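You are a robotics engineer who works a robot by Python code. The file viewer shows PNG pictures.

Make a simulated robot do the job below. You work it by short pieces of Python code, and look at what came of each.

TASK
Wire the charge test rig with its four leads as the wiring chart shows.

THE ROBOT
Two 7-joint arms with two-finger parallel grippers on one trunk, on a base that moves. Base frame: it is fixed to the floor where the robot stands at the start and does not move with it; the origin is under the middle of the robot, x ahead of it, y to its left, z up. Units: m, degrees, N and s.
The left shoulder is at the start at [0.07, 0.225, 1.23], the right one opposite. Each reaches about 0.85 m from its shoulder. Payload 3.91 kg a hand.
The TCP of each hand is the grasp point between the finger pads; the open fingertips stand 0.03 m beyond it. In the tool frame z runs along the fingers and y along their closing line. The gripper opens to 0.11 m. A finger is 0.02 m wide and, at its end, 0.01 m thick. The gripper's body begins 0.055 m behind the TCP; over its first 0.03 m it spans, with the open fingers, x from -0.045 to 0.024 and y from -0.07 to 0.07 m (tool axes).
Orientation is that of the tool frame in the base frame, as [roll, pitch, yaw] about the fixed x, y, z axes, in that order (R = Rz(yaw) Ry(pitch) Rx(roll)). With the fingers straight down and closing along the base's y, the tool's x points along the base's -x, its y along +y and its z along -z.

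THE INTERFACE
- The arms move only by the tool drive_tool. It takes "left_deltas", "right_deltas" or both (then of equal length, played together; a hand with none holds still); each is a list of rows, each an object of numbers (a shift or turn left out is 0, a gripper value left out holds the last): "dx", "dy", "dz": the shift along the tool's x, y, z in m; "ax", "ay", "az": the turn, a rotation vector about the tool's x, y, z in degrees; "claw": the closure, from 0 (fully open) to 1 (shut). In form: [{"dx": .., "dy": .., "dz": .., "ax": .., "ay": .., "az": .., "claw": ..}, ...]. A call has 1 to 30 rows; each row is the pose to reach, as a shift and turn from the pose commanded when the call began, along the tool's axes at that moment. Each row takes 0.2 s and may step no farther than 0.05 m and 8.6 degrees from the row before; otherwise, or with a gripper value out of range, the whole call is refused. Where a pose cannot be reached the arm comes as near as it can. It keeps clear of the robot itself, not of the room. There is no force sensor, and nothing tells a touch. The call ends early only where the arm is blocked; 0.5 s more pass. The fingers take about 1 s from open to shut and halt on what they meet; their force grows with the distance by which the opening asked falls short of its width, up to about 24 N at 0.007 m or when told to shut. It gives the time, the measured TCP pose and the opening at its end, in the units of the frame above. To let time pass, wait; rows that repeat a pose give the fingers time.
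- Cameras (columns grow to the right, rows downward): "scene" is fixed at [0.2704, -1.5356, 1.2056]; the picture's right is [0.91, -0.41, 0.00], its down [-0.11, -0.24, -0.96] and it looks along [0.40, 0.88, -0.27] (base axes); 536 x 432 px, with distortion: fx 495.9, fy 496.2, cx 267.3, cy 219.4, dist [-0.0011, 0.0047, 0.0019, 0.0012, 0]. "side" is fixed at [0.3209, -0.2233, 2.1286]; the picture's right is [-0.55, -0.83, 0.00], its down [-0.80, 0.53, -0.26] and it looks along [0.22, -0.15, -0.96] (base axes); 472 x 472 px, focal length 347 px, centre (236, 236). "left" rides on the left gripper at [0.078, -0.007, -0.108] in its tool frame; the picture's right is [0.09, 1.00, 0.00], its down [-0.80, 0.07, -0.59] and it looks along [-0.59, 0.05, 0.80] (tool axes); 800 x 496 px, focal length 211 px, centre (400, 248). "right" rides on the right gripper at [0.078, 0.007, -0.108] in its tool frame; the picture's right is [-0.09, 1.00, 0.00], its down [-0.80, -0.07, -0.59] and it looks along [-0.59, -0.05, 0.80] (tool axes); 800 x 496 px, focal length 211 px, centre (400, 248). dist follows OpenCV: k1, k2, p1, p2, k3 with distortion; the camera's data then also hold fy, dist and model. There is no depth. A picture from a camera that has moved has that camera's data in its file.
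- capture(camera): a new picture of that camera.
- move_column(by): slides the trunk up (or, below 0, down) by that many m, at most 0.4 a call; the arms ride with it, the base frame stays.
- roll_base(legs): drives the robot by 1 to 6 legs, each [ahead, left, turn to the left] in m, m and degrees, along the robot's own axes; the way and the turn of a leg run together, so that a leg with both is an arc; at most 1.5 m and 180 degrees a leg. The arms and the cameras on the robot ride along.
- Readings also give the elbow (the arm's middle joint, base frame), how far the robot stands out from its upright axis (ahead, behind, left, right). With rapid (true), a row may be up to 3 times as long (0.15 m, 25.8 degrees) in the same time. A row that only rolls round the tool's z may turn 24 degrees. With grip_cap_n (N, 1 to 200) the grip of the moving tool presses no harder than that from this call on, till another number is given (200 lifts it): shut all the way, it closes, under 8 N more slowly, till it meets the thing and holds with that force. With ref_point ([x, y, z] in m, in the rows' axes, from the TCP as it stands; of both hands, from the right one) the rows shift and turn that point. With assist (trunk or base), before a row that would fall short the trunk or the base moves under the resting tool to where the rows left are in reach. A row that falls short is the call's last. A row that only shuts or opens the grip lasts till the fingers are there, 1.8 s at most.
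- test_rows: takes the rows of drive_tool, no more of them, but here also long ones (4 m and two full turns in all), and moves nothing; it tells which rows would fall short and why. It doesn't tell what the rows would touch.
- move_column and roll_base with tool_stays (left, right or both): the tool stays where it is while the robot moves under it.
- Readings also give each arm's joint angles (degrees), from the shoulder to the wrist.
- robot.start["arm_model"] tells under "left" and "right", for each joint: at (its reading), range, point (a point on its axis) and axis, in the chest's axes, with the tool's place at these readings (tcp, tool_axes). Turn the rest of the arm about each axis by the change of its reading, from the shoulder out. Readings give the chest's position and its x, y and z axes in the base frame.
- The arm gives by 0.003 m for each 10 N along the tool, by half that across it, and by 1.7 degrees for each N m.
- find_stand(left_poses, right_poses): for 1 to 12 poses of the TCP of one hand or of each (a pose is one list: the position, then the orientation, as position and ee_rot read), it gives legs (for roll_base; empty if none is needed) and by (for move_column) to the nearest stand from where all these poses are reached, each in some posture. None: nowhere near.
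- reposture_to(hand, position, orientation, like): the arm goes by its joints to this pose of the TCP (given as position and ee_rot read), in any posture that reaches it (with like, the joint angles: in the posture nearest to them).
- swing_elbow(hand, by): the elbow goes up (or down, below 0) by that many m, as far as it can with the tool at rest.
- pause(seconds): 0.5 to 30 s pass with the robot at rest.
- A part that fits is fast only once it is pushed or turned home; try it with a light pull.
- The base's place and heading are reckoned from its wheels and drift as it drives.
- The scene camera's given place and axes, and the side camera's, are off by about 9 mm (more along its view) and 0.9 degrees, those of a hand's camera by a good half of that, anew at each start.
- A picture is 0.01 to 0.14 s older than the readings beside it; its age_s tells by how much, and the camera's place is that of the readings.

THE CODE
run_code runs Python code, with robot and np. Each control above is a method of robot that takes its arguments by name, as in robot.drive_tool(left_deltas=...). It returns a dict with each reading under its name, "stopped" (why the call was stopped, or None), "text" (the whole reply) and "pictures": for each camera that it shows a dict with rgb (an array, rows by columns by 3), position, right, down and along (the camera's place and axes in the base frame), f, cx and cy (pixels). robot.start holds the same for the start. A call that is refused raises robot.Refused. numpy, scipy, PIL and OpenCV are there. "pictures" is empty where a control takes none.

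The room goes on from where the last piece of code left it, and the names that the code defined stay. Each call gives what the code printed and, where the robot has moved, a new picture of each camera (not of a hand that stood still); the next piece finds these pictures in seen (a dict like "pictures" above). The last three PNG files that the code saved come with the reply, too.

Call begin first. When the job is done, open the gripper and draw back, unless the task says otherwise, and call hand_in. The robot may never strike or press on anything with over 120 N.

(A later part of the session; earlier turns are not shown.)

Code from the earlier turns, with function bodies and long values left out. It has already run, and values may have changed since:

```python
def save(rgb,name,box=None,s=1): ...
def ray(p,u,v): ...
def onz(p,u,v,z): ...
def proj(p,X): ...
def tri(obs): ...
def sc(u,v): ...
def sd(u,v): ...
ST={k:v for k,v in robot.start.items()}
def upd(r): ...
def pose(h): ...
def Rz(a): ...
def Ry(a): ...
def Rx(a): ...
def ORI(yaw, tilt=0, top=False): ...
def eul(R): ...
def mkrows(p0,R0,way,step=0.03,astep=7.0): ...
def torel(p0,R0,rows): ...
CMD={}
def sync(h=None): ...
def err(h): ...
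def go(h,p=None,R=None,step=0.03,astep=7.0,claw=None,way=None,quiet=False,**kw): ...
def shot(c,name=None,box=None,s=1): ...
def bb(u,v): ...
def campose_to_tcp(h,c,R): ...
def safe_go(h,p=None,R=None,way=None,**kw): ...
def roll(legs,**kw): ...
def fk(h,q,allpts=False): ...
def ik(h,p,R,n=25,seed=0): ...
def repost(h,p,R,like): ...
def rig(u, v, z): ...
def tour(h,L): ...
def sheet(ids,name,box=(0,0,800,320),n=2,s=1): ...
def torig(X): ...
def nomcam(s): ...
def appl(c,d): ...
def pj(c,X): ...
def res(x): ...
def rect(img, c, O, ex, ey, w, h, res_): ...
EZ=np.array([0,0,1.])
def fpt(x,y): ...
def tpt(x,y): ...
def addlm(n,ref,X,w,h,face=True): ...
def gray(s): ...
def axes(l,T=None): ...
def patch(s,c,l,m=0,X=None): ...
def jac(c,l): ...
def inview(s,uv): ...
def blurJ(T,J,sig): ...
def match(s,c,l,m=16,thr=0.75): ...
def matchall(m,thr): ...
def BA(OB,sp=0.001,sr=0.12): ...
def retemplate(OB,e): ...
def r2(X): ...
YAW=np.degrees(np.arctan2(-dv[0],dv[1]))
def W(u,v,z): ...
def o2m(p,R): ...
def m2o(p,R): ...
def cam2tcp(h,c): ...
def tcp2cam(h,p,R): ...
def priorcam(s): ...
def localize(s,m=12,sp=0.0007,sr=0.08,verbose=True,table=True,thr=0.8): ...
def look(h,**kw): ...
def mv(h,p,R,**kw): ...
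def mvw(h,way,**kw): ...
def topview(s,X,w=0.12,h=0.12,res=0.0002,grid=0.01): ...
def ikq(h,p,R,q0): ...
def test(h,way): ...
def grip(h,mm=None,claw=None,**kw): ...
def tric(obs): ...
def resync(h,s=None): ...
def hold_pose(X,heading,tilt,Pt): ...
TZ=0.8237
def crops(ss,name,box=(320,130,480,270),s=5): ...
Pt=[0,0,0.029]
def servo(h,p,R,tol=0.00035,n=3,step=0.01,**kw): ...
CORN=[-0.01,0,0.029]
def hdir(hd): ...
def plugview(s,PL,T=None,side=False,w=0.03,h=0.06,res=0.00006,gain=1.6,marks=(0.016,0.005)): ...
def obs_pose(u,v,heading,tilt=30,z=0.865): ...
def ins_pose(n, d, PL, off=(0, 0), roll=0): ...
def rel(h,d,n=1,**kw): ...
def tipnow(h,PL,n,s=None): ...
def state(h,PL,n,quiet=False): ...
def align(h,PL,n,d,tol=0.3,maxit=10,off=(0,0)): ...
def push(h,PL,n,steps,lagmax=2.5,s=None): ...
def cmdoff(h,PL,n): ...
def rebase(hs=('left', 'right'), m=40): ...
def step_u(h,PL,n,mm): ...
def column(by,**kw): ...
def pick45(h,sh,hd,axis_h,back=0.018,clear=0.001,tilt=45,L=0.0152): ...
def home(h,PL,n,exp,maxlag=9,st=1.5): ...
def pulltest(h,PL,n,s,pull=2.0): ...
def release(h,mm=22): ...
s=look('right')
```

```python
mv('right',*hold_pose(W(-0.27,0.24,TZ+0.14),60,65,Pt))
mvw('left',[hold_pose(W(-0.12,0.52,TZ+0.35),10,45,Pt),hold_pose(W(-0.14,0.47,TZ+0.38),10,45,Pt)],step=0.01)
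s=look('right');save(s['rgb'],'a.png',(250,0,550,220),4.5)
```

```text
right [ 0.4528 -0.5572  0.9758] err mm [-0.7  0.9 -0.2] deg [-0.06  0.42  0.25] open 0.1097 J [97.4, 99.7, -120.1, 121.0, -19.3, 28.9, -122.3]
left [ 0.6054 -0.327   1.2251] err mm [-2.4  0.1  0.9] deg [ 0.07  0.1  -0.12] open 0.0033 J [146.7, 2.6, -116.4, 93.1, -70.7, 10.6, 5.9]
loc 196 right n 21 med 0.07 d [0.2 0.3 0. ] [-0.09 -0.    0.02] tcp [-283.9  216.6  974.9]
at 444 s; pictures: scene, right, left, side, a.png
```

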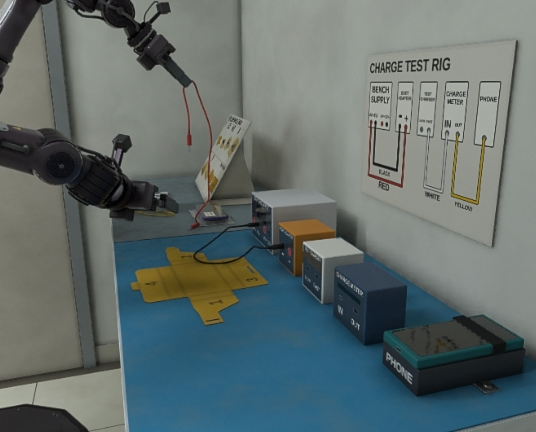

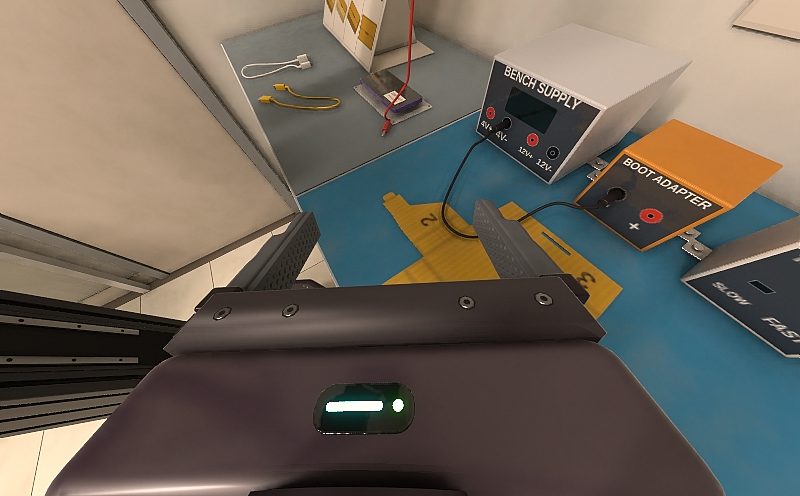

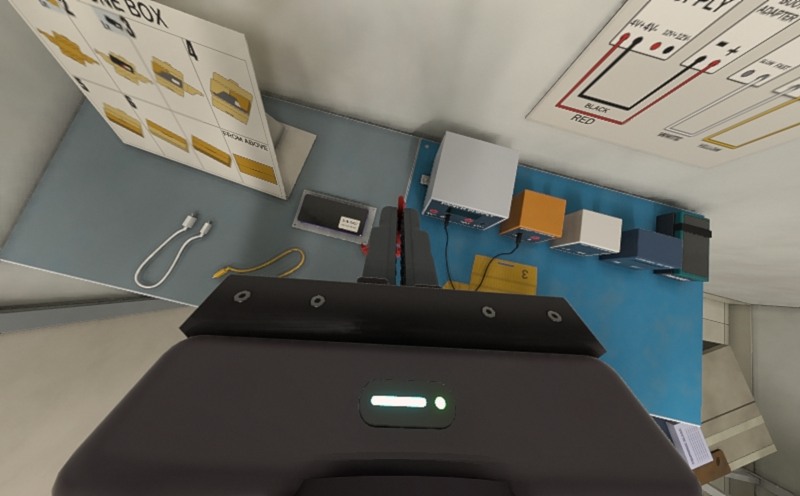

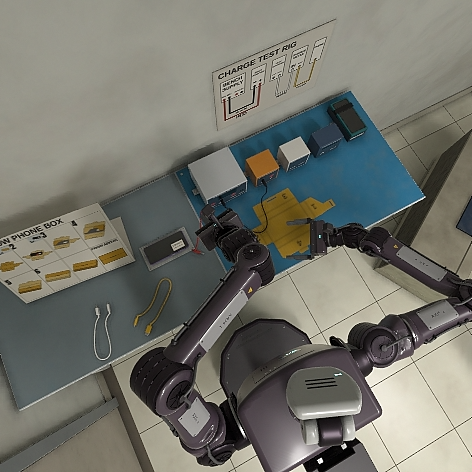

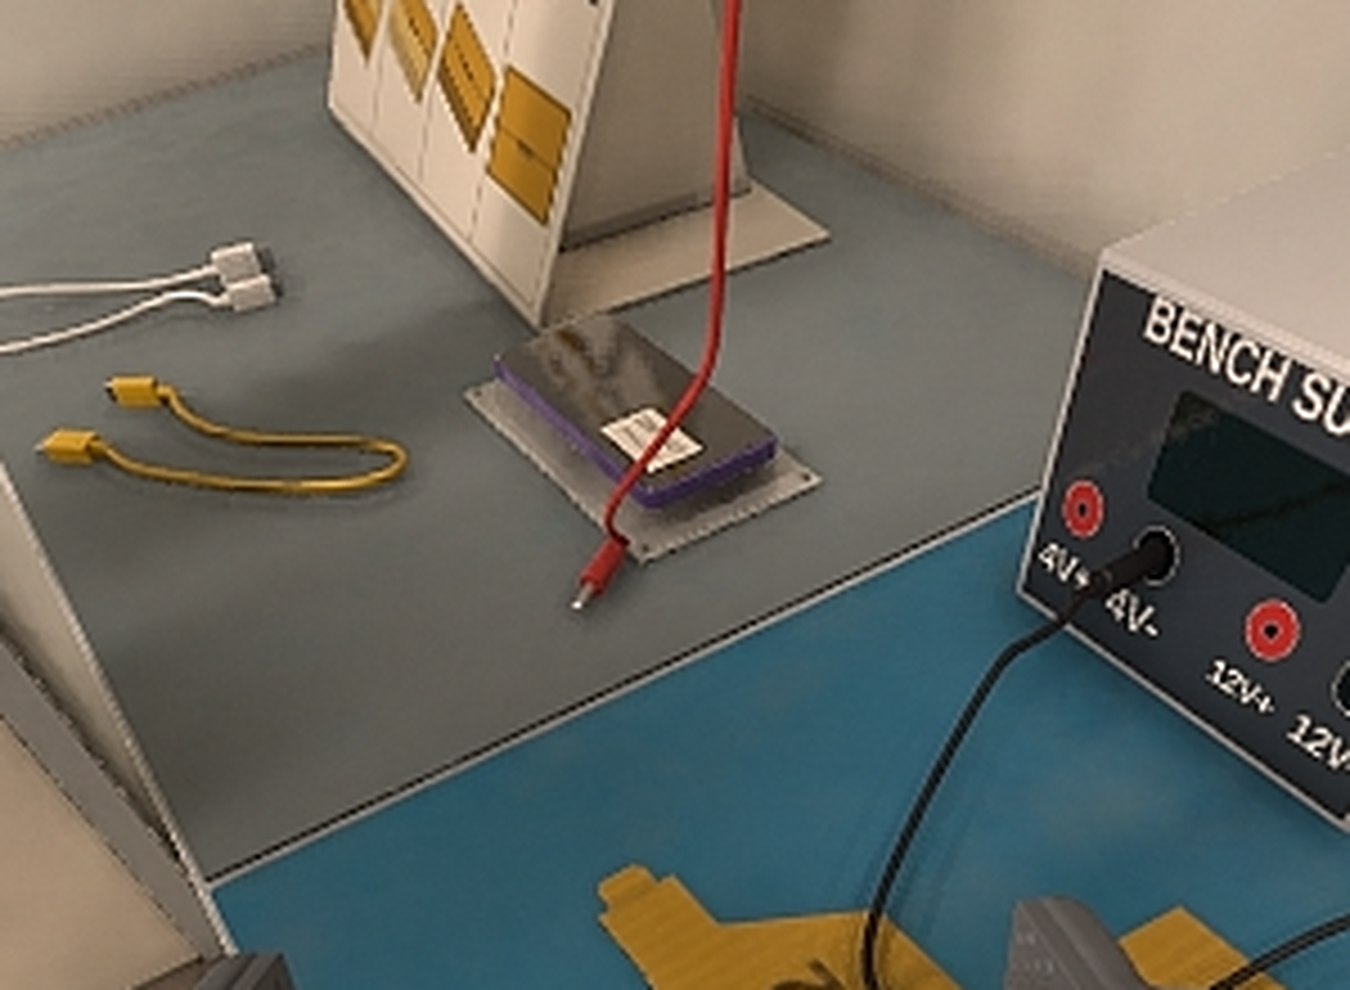

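```python
mv('right',*hold_pose(W(-0.2,0.12,TZ+0.16),40,55,Pt))
mvw('left',[hold_pose(W(-0.20,0.45,TZ+0.30),10,40,Pt),hold_pose(W(-0.17,0.43,TZ+0.22),5,30,Pt),hold_pose(W(-0.11,0.43,TZ+0.18),0,20,Pt)],step=0.01)
s=look('right');save(s['rgb'],'a.png',(100,0,500,250),3.5)
```

```text
right [ 0.5028 -0.6782  1.0015] err mm [-0.4 -0.1  1.2] deg [-0.22  0.34  0.01] open 0.1097 J [98.9, 99.4, -107.8, 111.7, -32.2, 19.4, -111.0]
left [ 0.6418 -0.3687  1.0317] err mm [-1.2 -0.3  0.7] deg [-0.12 -0.19 -0.32] open 0.0033 J [122.4, -4.9, -125.9, 74.5, -56.5, 20.9, -8.3]
loc 197 right n 36 med 0.06 d [0.3 0.2 0. ] [ 0.09 -0.07  0.04] tcp [-218.8  103.8 1001.3]
at 456 s; pictures: scene, right, left, side, a.png
```

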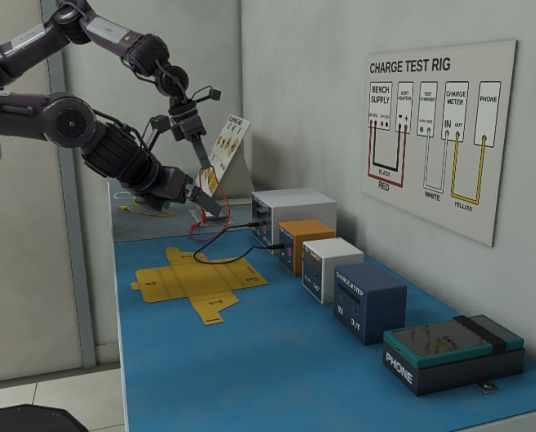

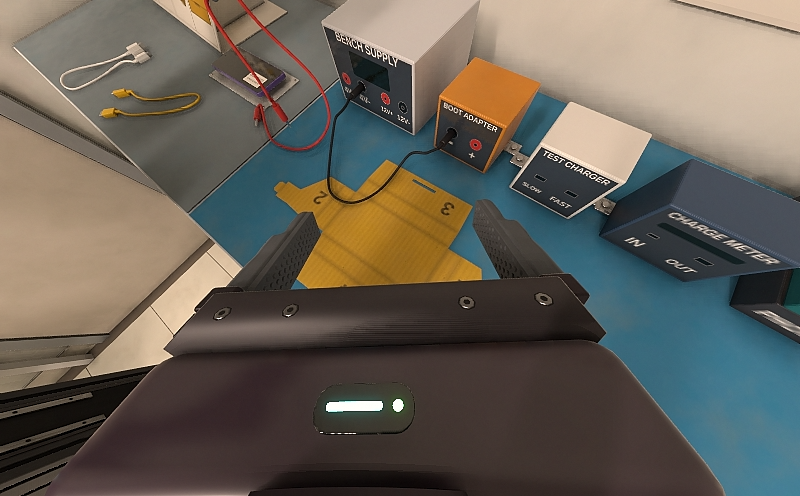

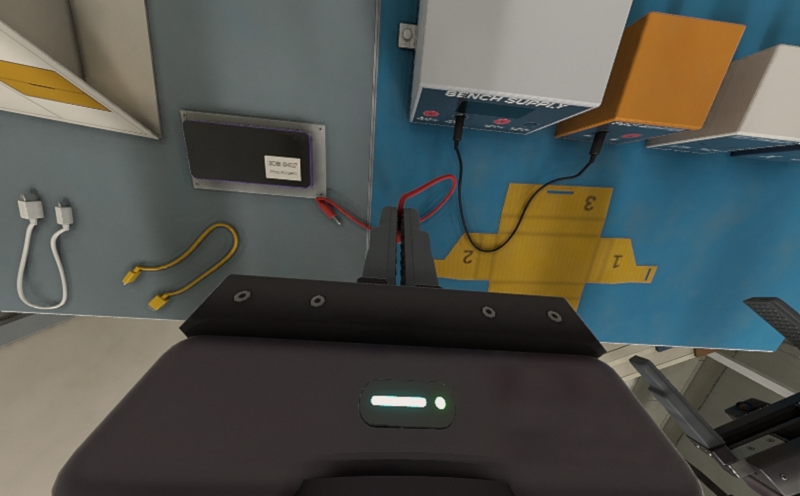

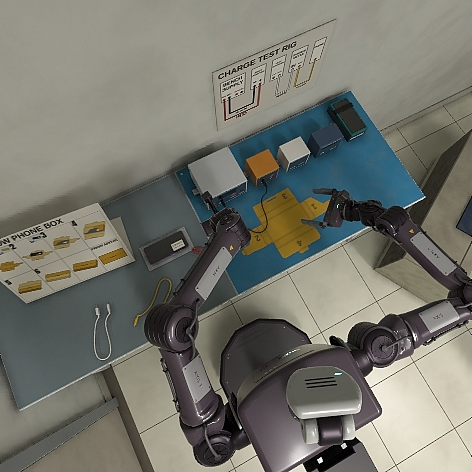

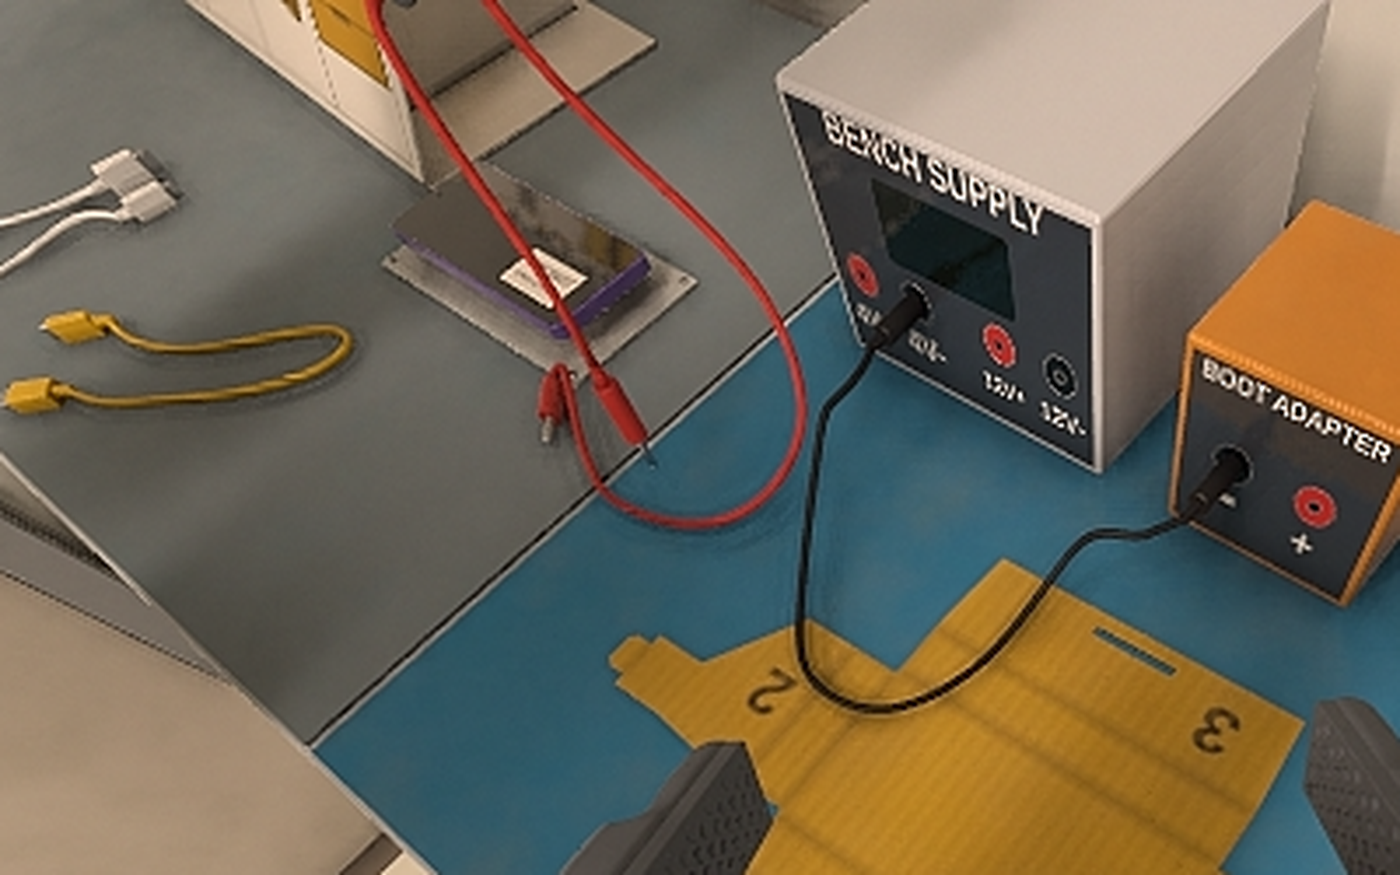

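```python
mvw('left',[hold_pose(W(-0.19,0.43,TZ+0.24),45,15,Pt),hold_pose(W(-0.25,0.42,TZ+0.22),90,0,Pt),hold_pose(W(-0.25,0.41,TZ+0.175),95,0,Pt)],step=0.012)
s=look('right');save(s['rgb'],'a.png',(50,0,450,280),3.5)
```

```text
left [ 0.5108 -0.3711  1.0292] err mm [-0.6  0.2  1.5] deg [ 0.2  -0.01 -0.09] open 0.0033 J [120.8, -1.7, -113.5, 85.0, -68.3, 32.5, 91.5]
loc 198 right n 36 med 0.06 d [ 0.4 -0.   0.1] [ 0.07 -0.07  0.05] tcp [-218.6  103.9 1001.2]
at 464 s; pictures: scene, left, side, a.png
```

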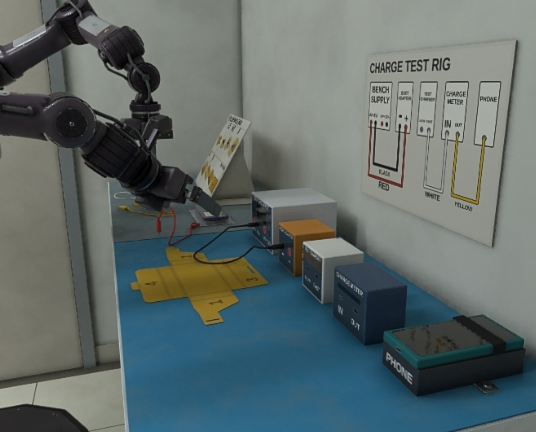

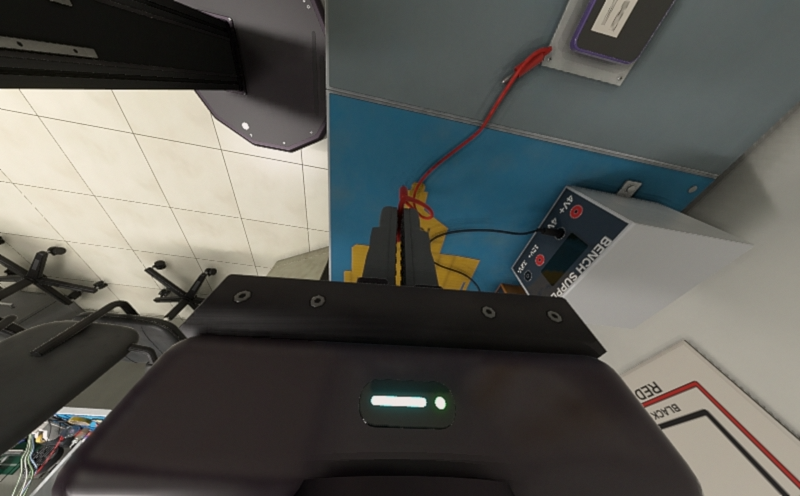

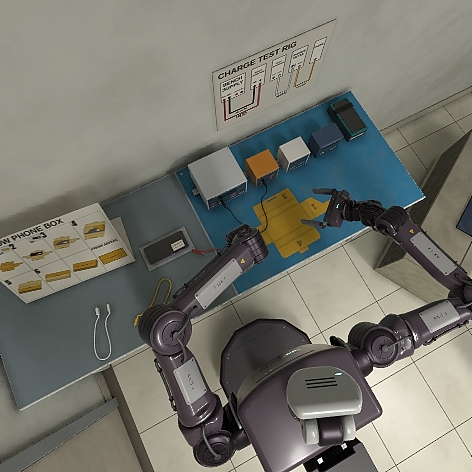

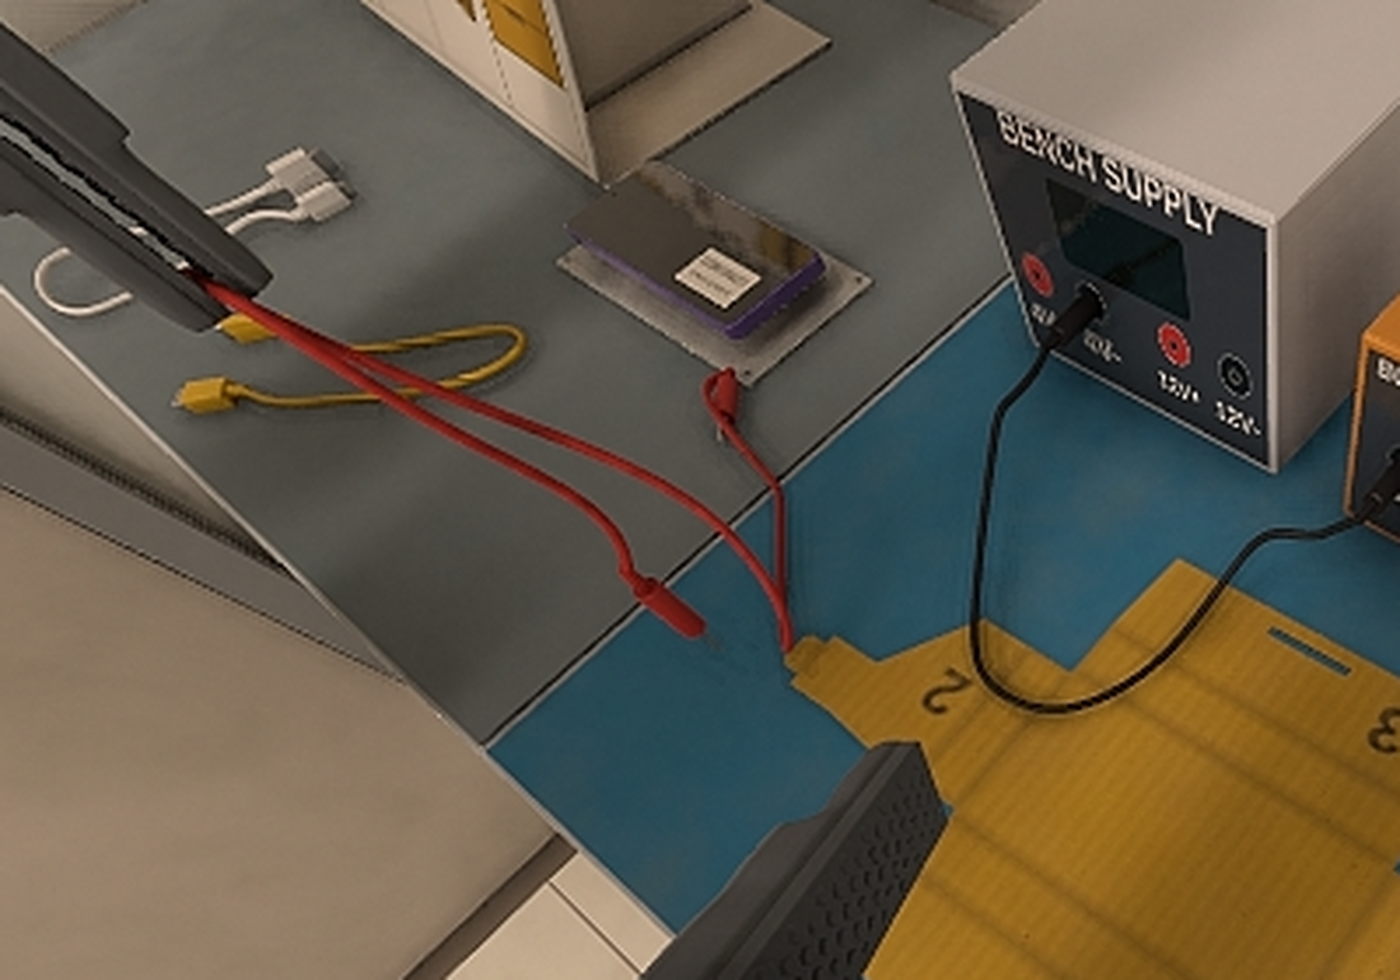

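```python
mvw('left',[hold_pose(W(-0.255,0.42,TZ+0.15),95,0,Pt),hold_pose(W(-0.27,0.47,TZ+0.11),90,0,Pt),hold_pose(W(-0.27,0.53,TZ+0.05),80,0,Pt),hold_pose(W(-0.27,0.55,TZ+0.008),80,0,Pt)],step=0.01)
grip('left',30)
mvw('left',[hold_pose(W(-0.27,0.55,TZ+0.08),80,0,Pt),hold_pose(W(-0.30,0.52,TZ+0.13),0,20,Pt)])
grip('left',claw=0)
s=look('left');save(topview(s,W(-0.19,0.52,TZ+0.003),0.45,0.36,0.00035,0.025),'b.png')
```

```text
left [ 0.5104 -0.2286  0.8616] err mm [0.5 1.3 0.9] deg [0.35 0.1  0.21] open 0.0033 J [107.8, 17.2, -129.4, 102.3, -53.7, 9.7, 72.4]
grip left 30.0 None
left [ 0.465  -0.2527  0.9831] err mm [-1.4  1.7  2.1] deg [ 0.08 -0.11 -0.05] open 0.03 J [133.8, 12.6, -125.8, 127.3, -52.6, 1.6, 17.8]
grip left 110.2 None
loc 199 left n 9 med 0.18 d [-1.2  0.2 -0.5] [0.02 0.02 0.07] tcp [-310.7  521.7  982.1]
at 477 s; pictures: scene, left, side, b.png
```

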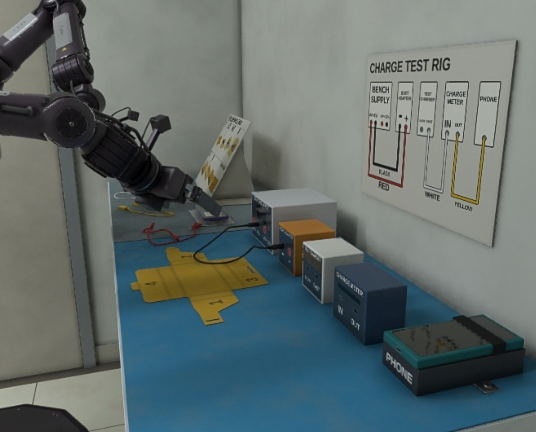

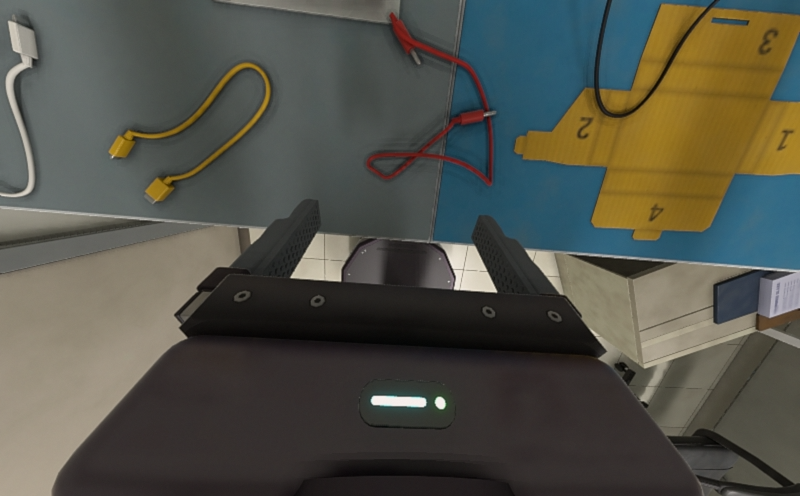

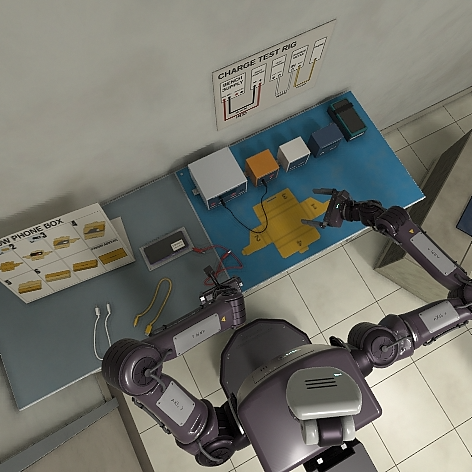

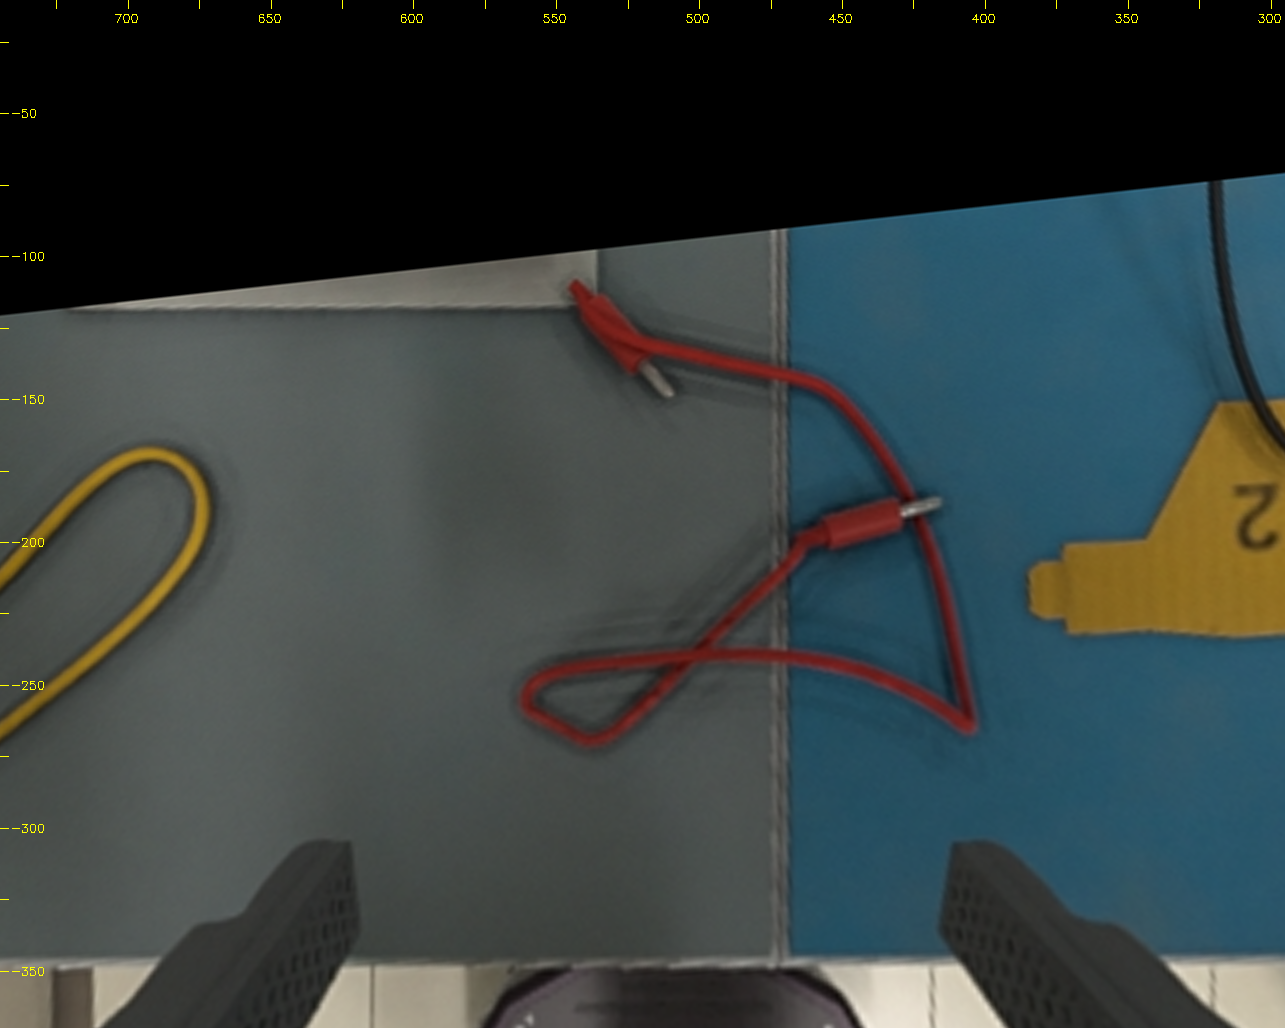

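```python
def rpos(): return r2(o2m(np.array(ST['chest position']),np.eye(3))[0])/1000
def park(h,dz=0.24):
    c=rpos();return mv(h,W(c[0]+0.45,c[1]+(0.25 if h=='left' else -0.25),TZ+dz),ORI(YAW,40,True))
park('right');park('left')
roll([[0.0,-0.30,0]]);print(rpos())
mv('left',*hold_pose(W(-0.15,0.42,TZ+0.12),0,45,Pt))
rebase(('left',));rebase(('left',),m=12)
sh=W(-0.190,0.430,TZ);hd=-76
r=mv('left',*hold_pose(sh-hdir(hd)*0.019+EZ*0.035,hd,45,CORN));s=resync('left')
save(np.clip(topview(s,W(-0.195,0.44,TZ+.005),0.1,0.1,0.000125)*1.3,0,255),'b.png');print(ST['left_elbow'])
```

```text
right [ 0.473  -0.5607  1.0638] err mm [-0.4 -2.4  0.1] deg [-0.09 -0.09  0.15] open 0.1097 J [109.0, 76.3, -93.8, 139.1, -77.3, -21.5, -29.5]
left [ 0.5383 -0.0603  1.065 ] err mm [-1.8  0.8  1.3] deg [ 0.03  0.2  -0.29] open 0.1102 J [139.8, 71.7, -126.6, 139.3, -68.9, -18.0, -27.1]
None [0.0186, -0.543, -7.5] [0.5002, -0.3547, 1.0652] [0.4336, -0.8541, 1.0625]
[-0.713   0.1751  1.214 ]
left [ 0.5922 -0.3739  0.9653] err mm [ 0.6 -2.1  1.1] deg [ 0.18 -0.23  0.12] open 0.1102 J [109.2, 62.9, -123.2, 120.5, -41.9, -36.3, -45.1]
loc 200 left n 16 med 0.07 d [-0.9 -0.8  0.3] [-0.09 -0.04 -0.04] tcp [-169.1  419.4  965.2]
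rebase yaw 0.04 shift at rig [1.2 0.9 0. ]
loc 201 left n 16 med 0.07 d [-0.   0.   0.2] [-0.09 -0.04  0.  ] tcp [-169.   419.4  965.2]
rebase yaw -0.0 shift at rig [-0.  0.  0.]
left [ 0.5718 -0.3275  0.8877] err mm [2.9 0.4 1.4] deg [-0.38 -0.19  0.39] open 0.1102 J [100.7, 67.2, -128.7, 90.0, -28.1, 38.1, -130.5]
loc 202 left n 9 med 0.18 d [0.1 0.6 0.3] [ 0.01 -0.03  0.02] tcp [-196.2  462.5  887.3]
[0.2823, -0.0766, 1.2223]
at 489 s; pictures: scene, right, left, side, b.png
```

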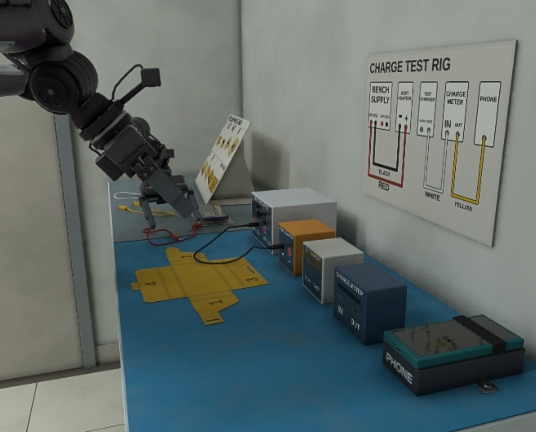

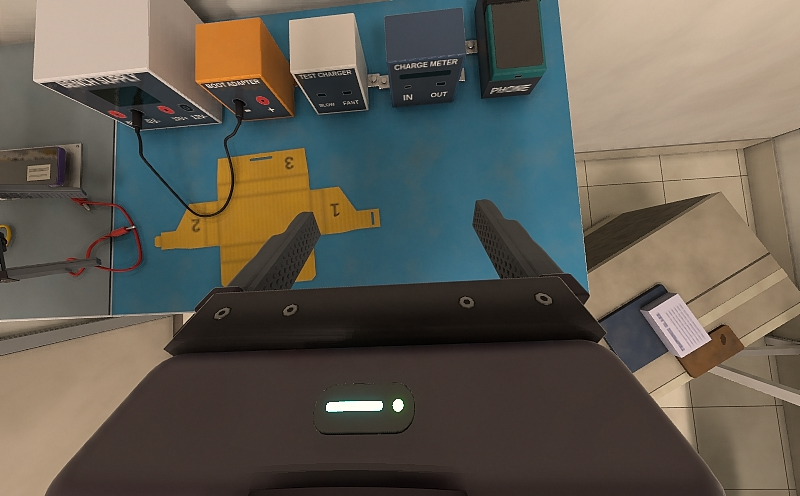

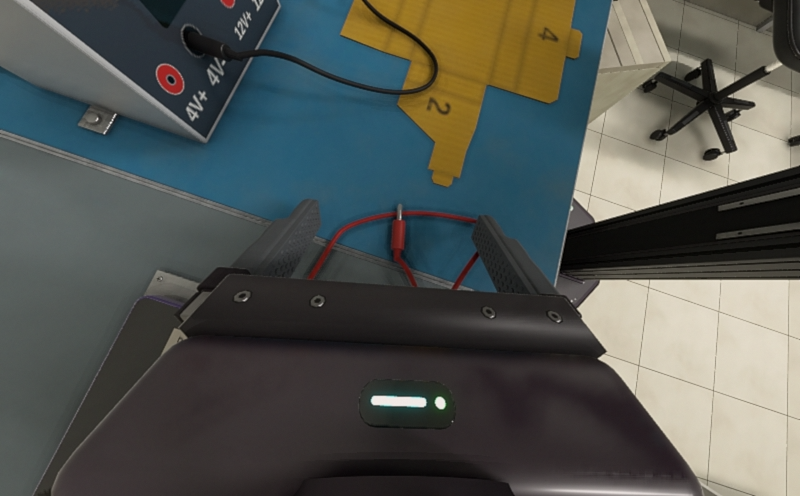

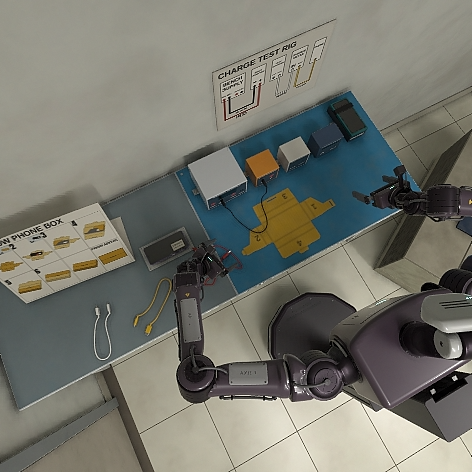

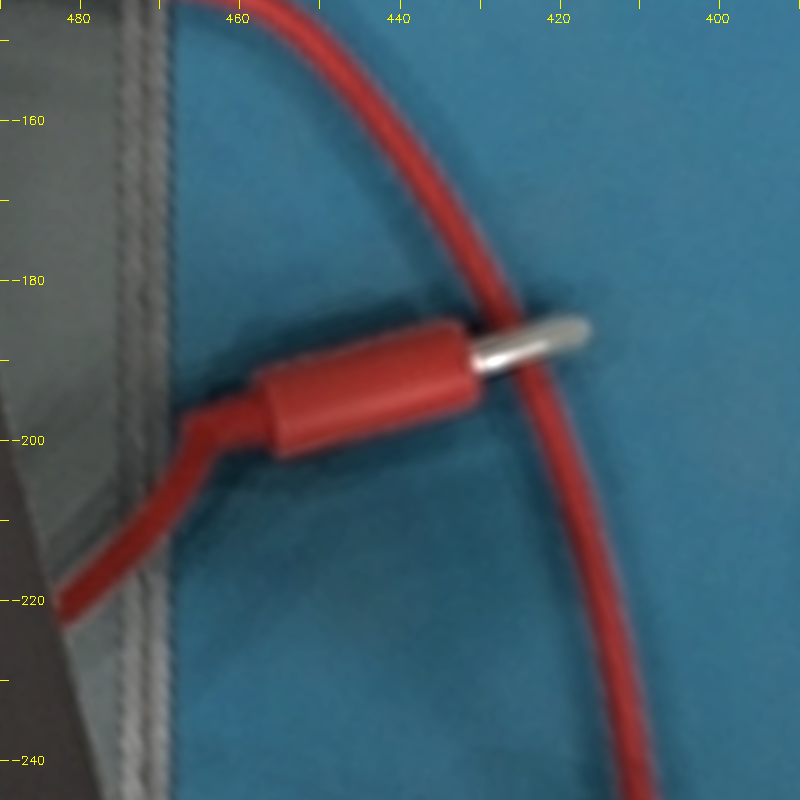

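```python
grip('left',26)
sh=W(-0.1903,0.431,TZ-0.0003);hd=-74.5
PL,sa,sb=pick45('left',sh,hd,0.005)
mvw('left',[hold_pose(W(-0.19,0.36,TZ+0.12),-60,45,PL['sh']),hold_pose(W(-0.15,0.15,TZ+0.10),-40,45,PL['sh']),hold_pose(W(-0.075,0.04,TZ+0.04),-15,45,PL['sh'])],step=0.015)
s=resync('left');sr=look('right');save(topview(sr,W(-0.17,0.27,TZ+0.003),0.65,0.36,0.0005,0.025),'b.png')
```

```text
grip left 25.6 None
 servo 203 n 6 err uvz [ 0.08 -0.86 -0.64] [ 0.39 -0.04 -0.34]
 servo 204 n 6 err uvz [-0.05  0.04  0.24] [-0.12  0.28  0.17]
grip left 9.9 None
loc 205 left n 6 med 0.28 d [0.1 0.9 0. ] [-0.01 -0.02  0.03] tcp [-198.5  461.9  852.6]
{'sh': array([0.0054, 0.0003, 0.0398]), 'a': array([0.7055, 0.0023, 0.7087]), 'len': 0.0152}
left [ 0.5673 -0.3286  0.8917] err mm [-1.1 -1.2 -0.9] deg [ 0.14 -0.05  0.14] open 0.0099 J [101.4, 68.9, -127.4, 92.1, -30.2, 36.5, -129.7]
loc 206 left n 9 med 0.23 d [ 0.5  0.8 -0.2] [ 0.02 -0.03  0.05] tcp [-200.   460.8  892.8]
open 0.0099
left [ 0.6031 -0.7521  0.8868] err mm [-2.9 -2.5 -1.2] deg [-0.01 -0.21 -0.38] open 0.0099 J [82.0, -0.9, -103.4, 70.8, -44.7, -39.6, -44.9]
loc 207 left n 27 med 0.06 d [0.4 0.2 0.1] [ 0.   -0.05 -0.09] tcp [-108.4   45.5  887.5]
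loc 208 right n 22 med 0.07 d [ 0.9  0.1 -0.4] [-0.04 -0.    0.08] tcp [-263.6  -79.2 1063.9]
at 502 s; pictures: scene, left, side, b.png
```

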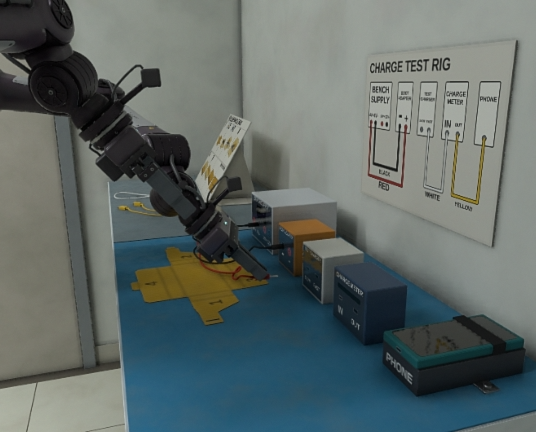

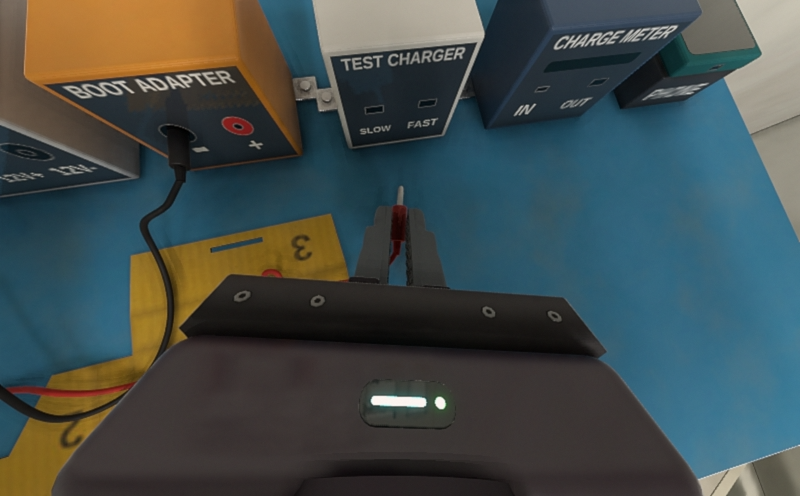

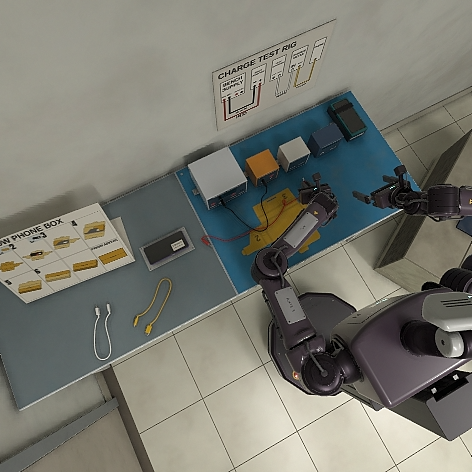

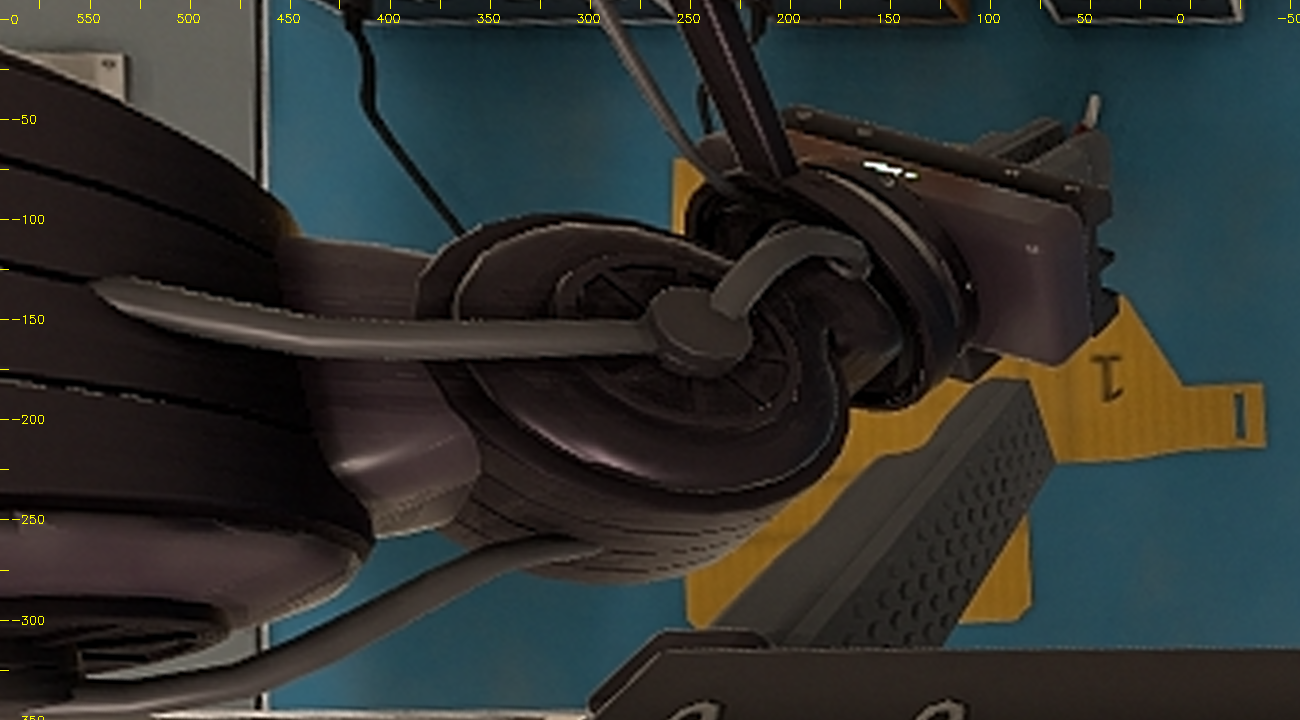

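```python
def setdown(h,PL,u,v,hd,axis_h,tilt=45,opening=22,extra=0.0004):
    s=servo(h,*hold_pose(W(u,v,TZ+axis_h+0.008),hd,tilt,PL['sh']),n=1)
    s=servo(h,*hold_pose(W(u,v,TZ+axis_h+extra),hd,tilt,PL['sh']),n=1)
    grip(h,opening);upd(robot.pause(seconds=1));return resync(h)
s=setdown('left',PL,-0.075,0.04,-15,0.005,extra=0.001)
save(np.clip(topview(s,W(-0.08,0.04,TZ+.005),0.08,0.08,0.0001)*1.5,0,255),'b.png')
```

```text
servo 209 n 19 err uvz [ 0.94  2.05 -0.86] [ 0.12 -0.2   0.28]
 servo 210 n 18 err uvz [-0.49  0.42  0.86] [-0.24  0.12 -0.28]
grip left 21.8 None
loc 211 left n 18 med 0.09 d [ 0.5 -0.1 -0. ] [-0.02 -0.03 -0.05] tcp [-106.6   47.7  854.9]
at 507 s; pictures: scene, left, side, b.png
```

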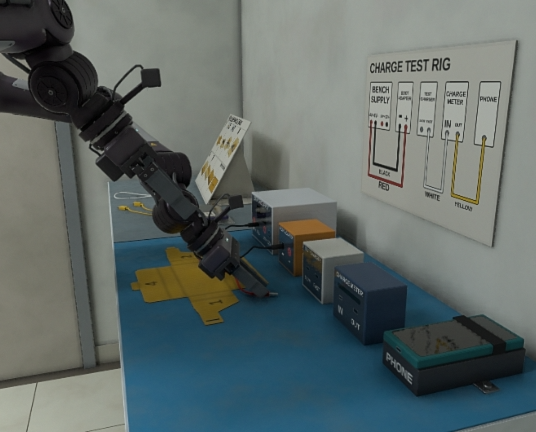

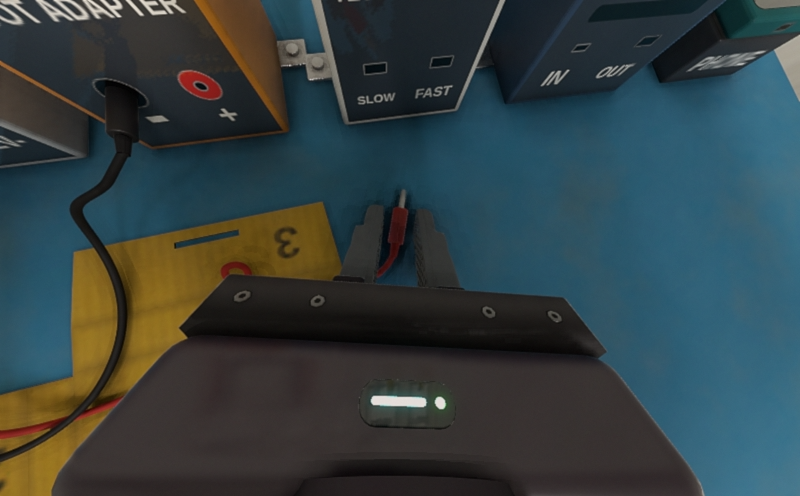

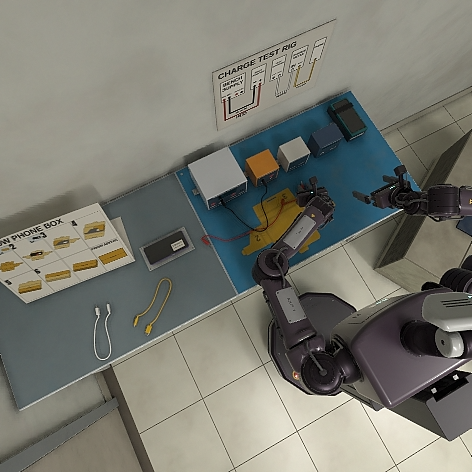

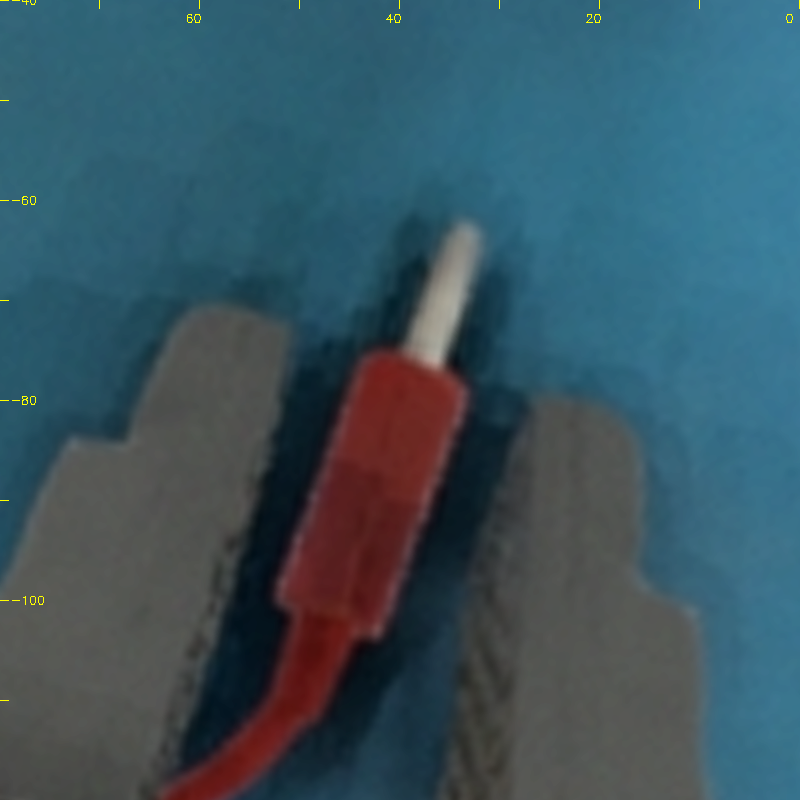

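```python
def pick_here(h,sh,hd,axis_h,back=0.018,clear=0.001,tilt=45,L=0.0161,lift=0.04):
    X=sh-hdir(hd)*back
    s=servo(h,*hold_pose(X+EZ*clear,hd,tilt,CORN),n=3,tol=0.0007)
    grip(h,claw=1.0);upd(robot.pause(seconds=0.5));sa=look(h);p,R=sa['T'];CMD[h]=m2o(p,R)
    PL=dict(sh=R.T@(sh+EZ*axis_h-p),a=R.T@hdir(hd),len=L);print(PL)
    PL['sh'][1]=0;PL['a'][1]=0;PL['a']/=np.linalg.norm(PL['a'])
    mv(h,p+EZ*lift,R,step=0.012);sb=look(h);print('open',ST[h+'_opening'])
    return PL,sa,sb
PL,sa,sb=pick_here('left',W(-0.0774,0.0384,TZ),-19.6,0.005)
print(test('left',[m2o(*ins_pose('A+',0.03,PL)),m2o(*ins_pose('A+',-0.02,PL))]))
mv('left',*ins_pose('A+',0.045,PL),step=0.015);sc_=resync('left');print(ST['left_elbow'])
save(np.hstack([plugview(x,PL,gain=1.6) for x in(sa,sb,sc_)]),'a.png')
```

```text
servo 212 n 18 err uvz [-0.09  0.82  0.73] [ 0.38 -0.02  0.04]
 servo 213 n 18 err uvz [-0.23 -0.04 -0.35] [ 0.04  0.27 -0.05]
grip left 9.6 None
loc 214 left n 18 med 0.12 d [-0.2  0.4 -0. ] [-0.    0.06  0.02] tcp [-107.2   48.4  851.8]
{'sh': array([ 0.0058, -0.0006,  0.0386]), 'a': array([ 0.7049, -0.0005,  0.7093]), 'len': 0.0161}
left [ 0.604  -0.7484  0.8903] err mm [-0.7  0.9 -1.5] deg [ 0.03  0.07 -0.09] open 0.0096 J [83.7, 1.9, -104.6, 73.8, -41.6, -36.2, -48.6]
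loc 215 left n 26 med 0.05 d [-0.2 -0.4 -1.5] [ 0.03 -0.   -0.04] tcp [-107.4   49.6  892.6]
open 0.0096
every row is in reach
left [ 0.6498 -0.6624  0.8898] err mm [ 2.5 -0.8 -0.9] deg [-0.03  0.29  0.08] open 0.0096 J [82.0, 6.9, -100.5, 72.4, -52.8, -43.9, -34.6]
loc 216 left n 20 med 0.07 d [ 0.7  0.5 -0.5] [-0.04 -0.02 -0.03] tcp [-75.3 139.7 890.4]
[0.4129, -0.354, 1.1595]
at 513 s; pictures: scene, left, side, a.png
```

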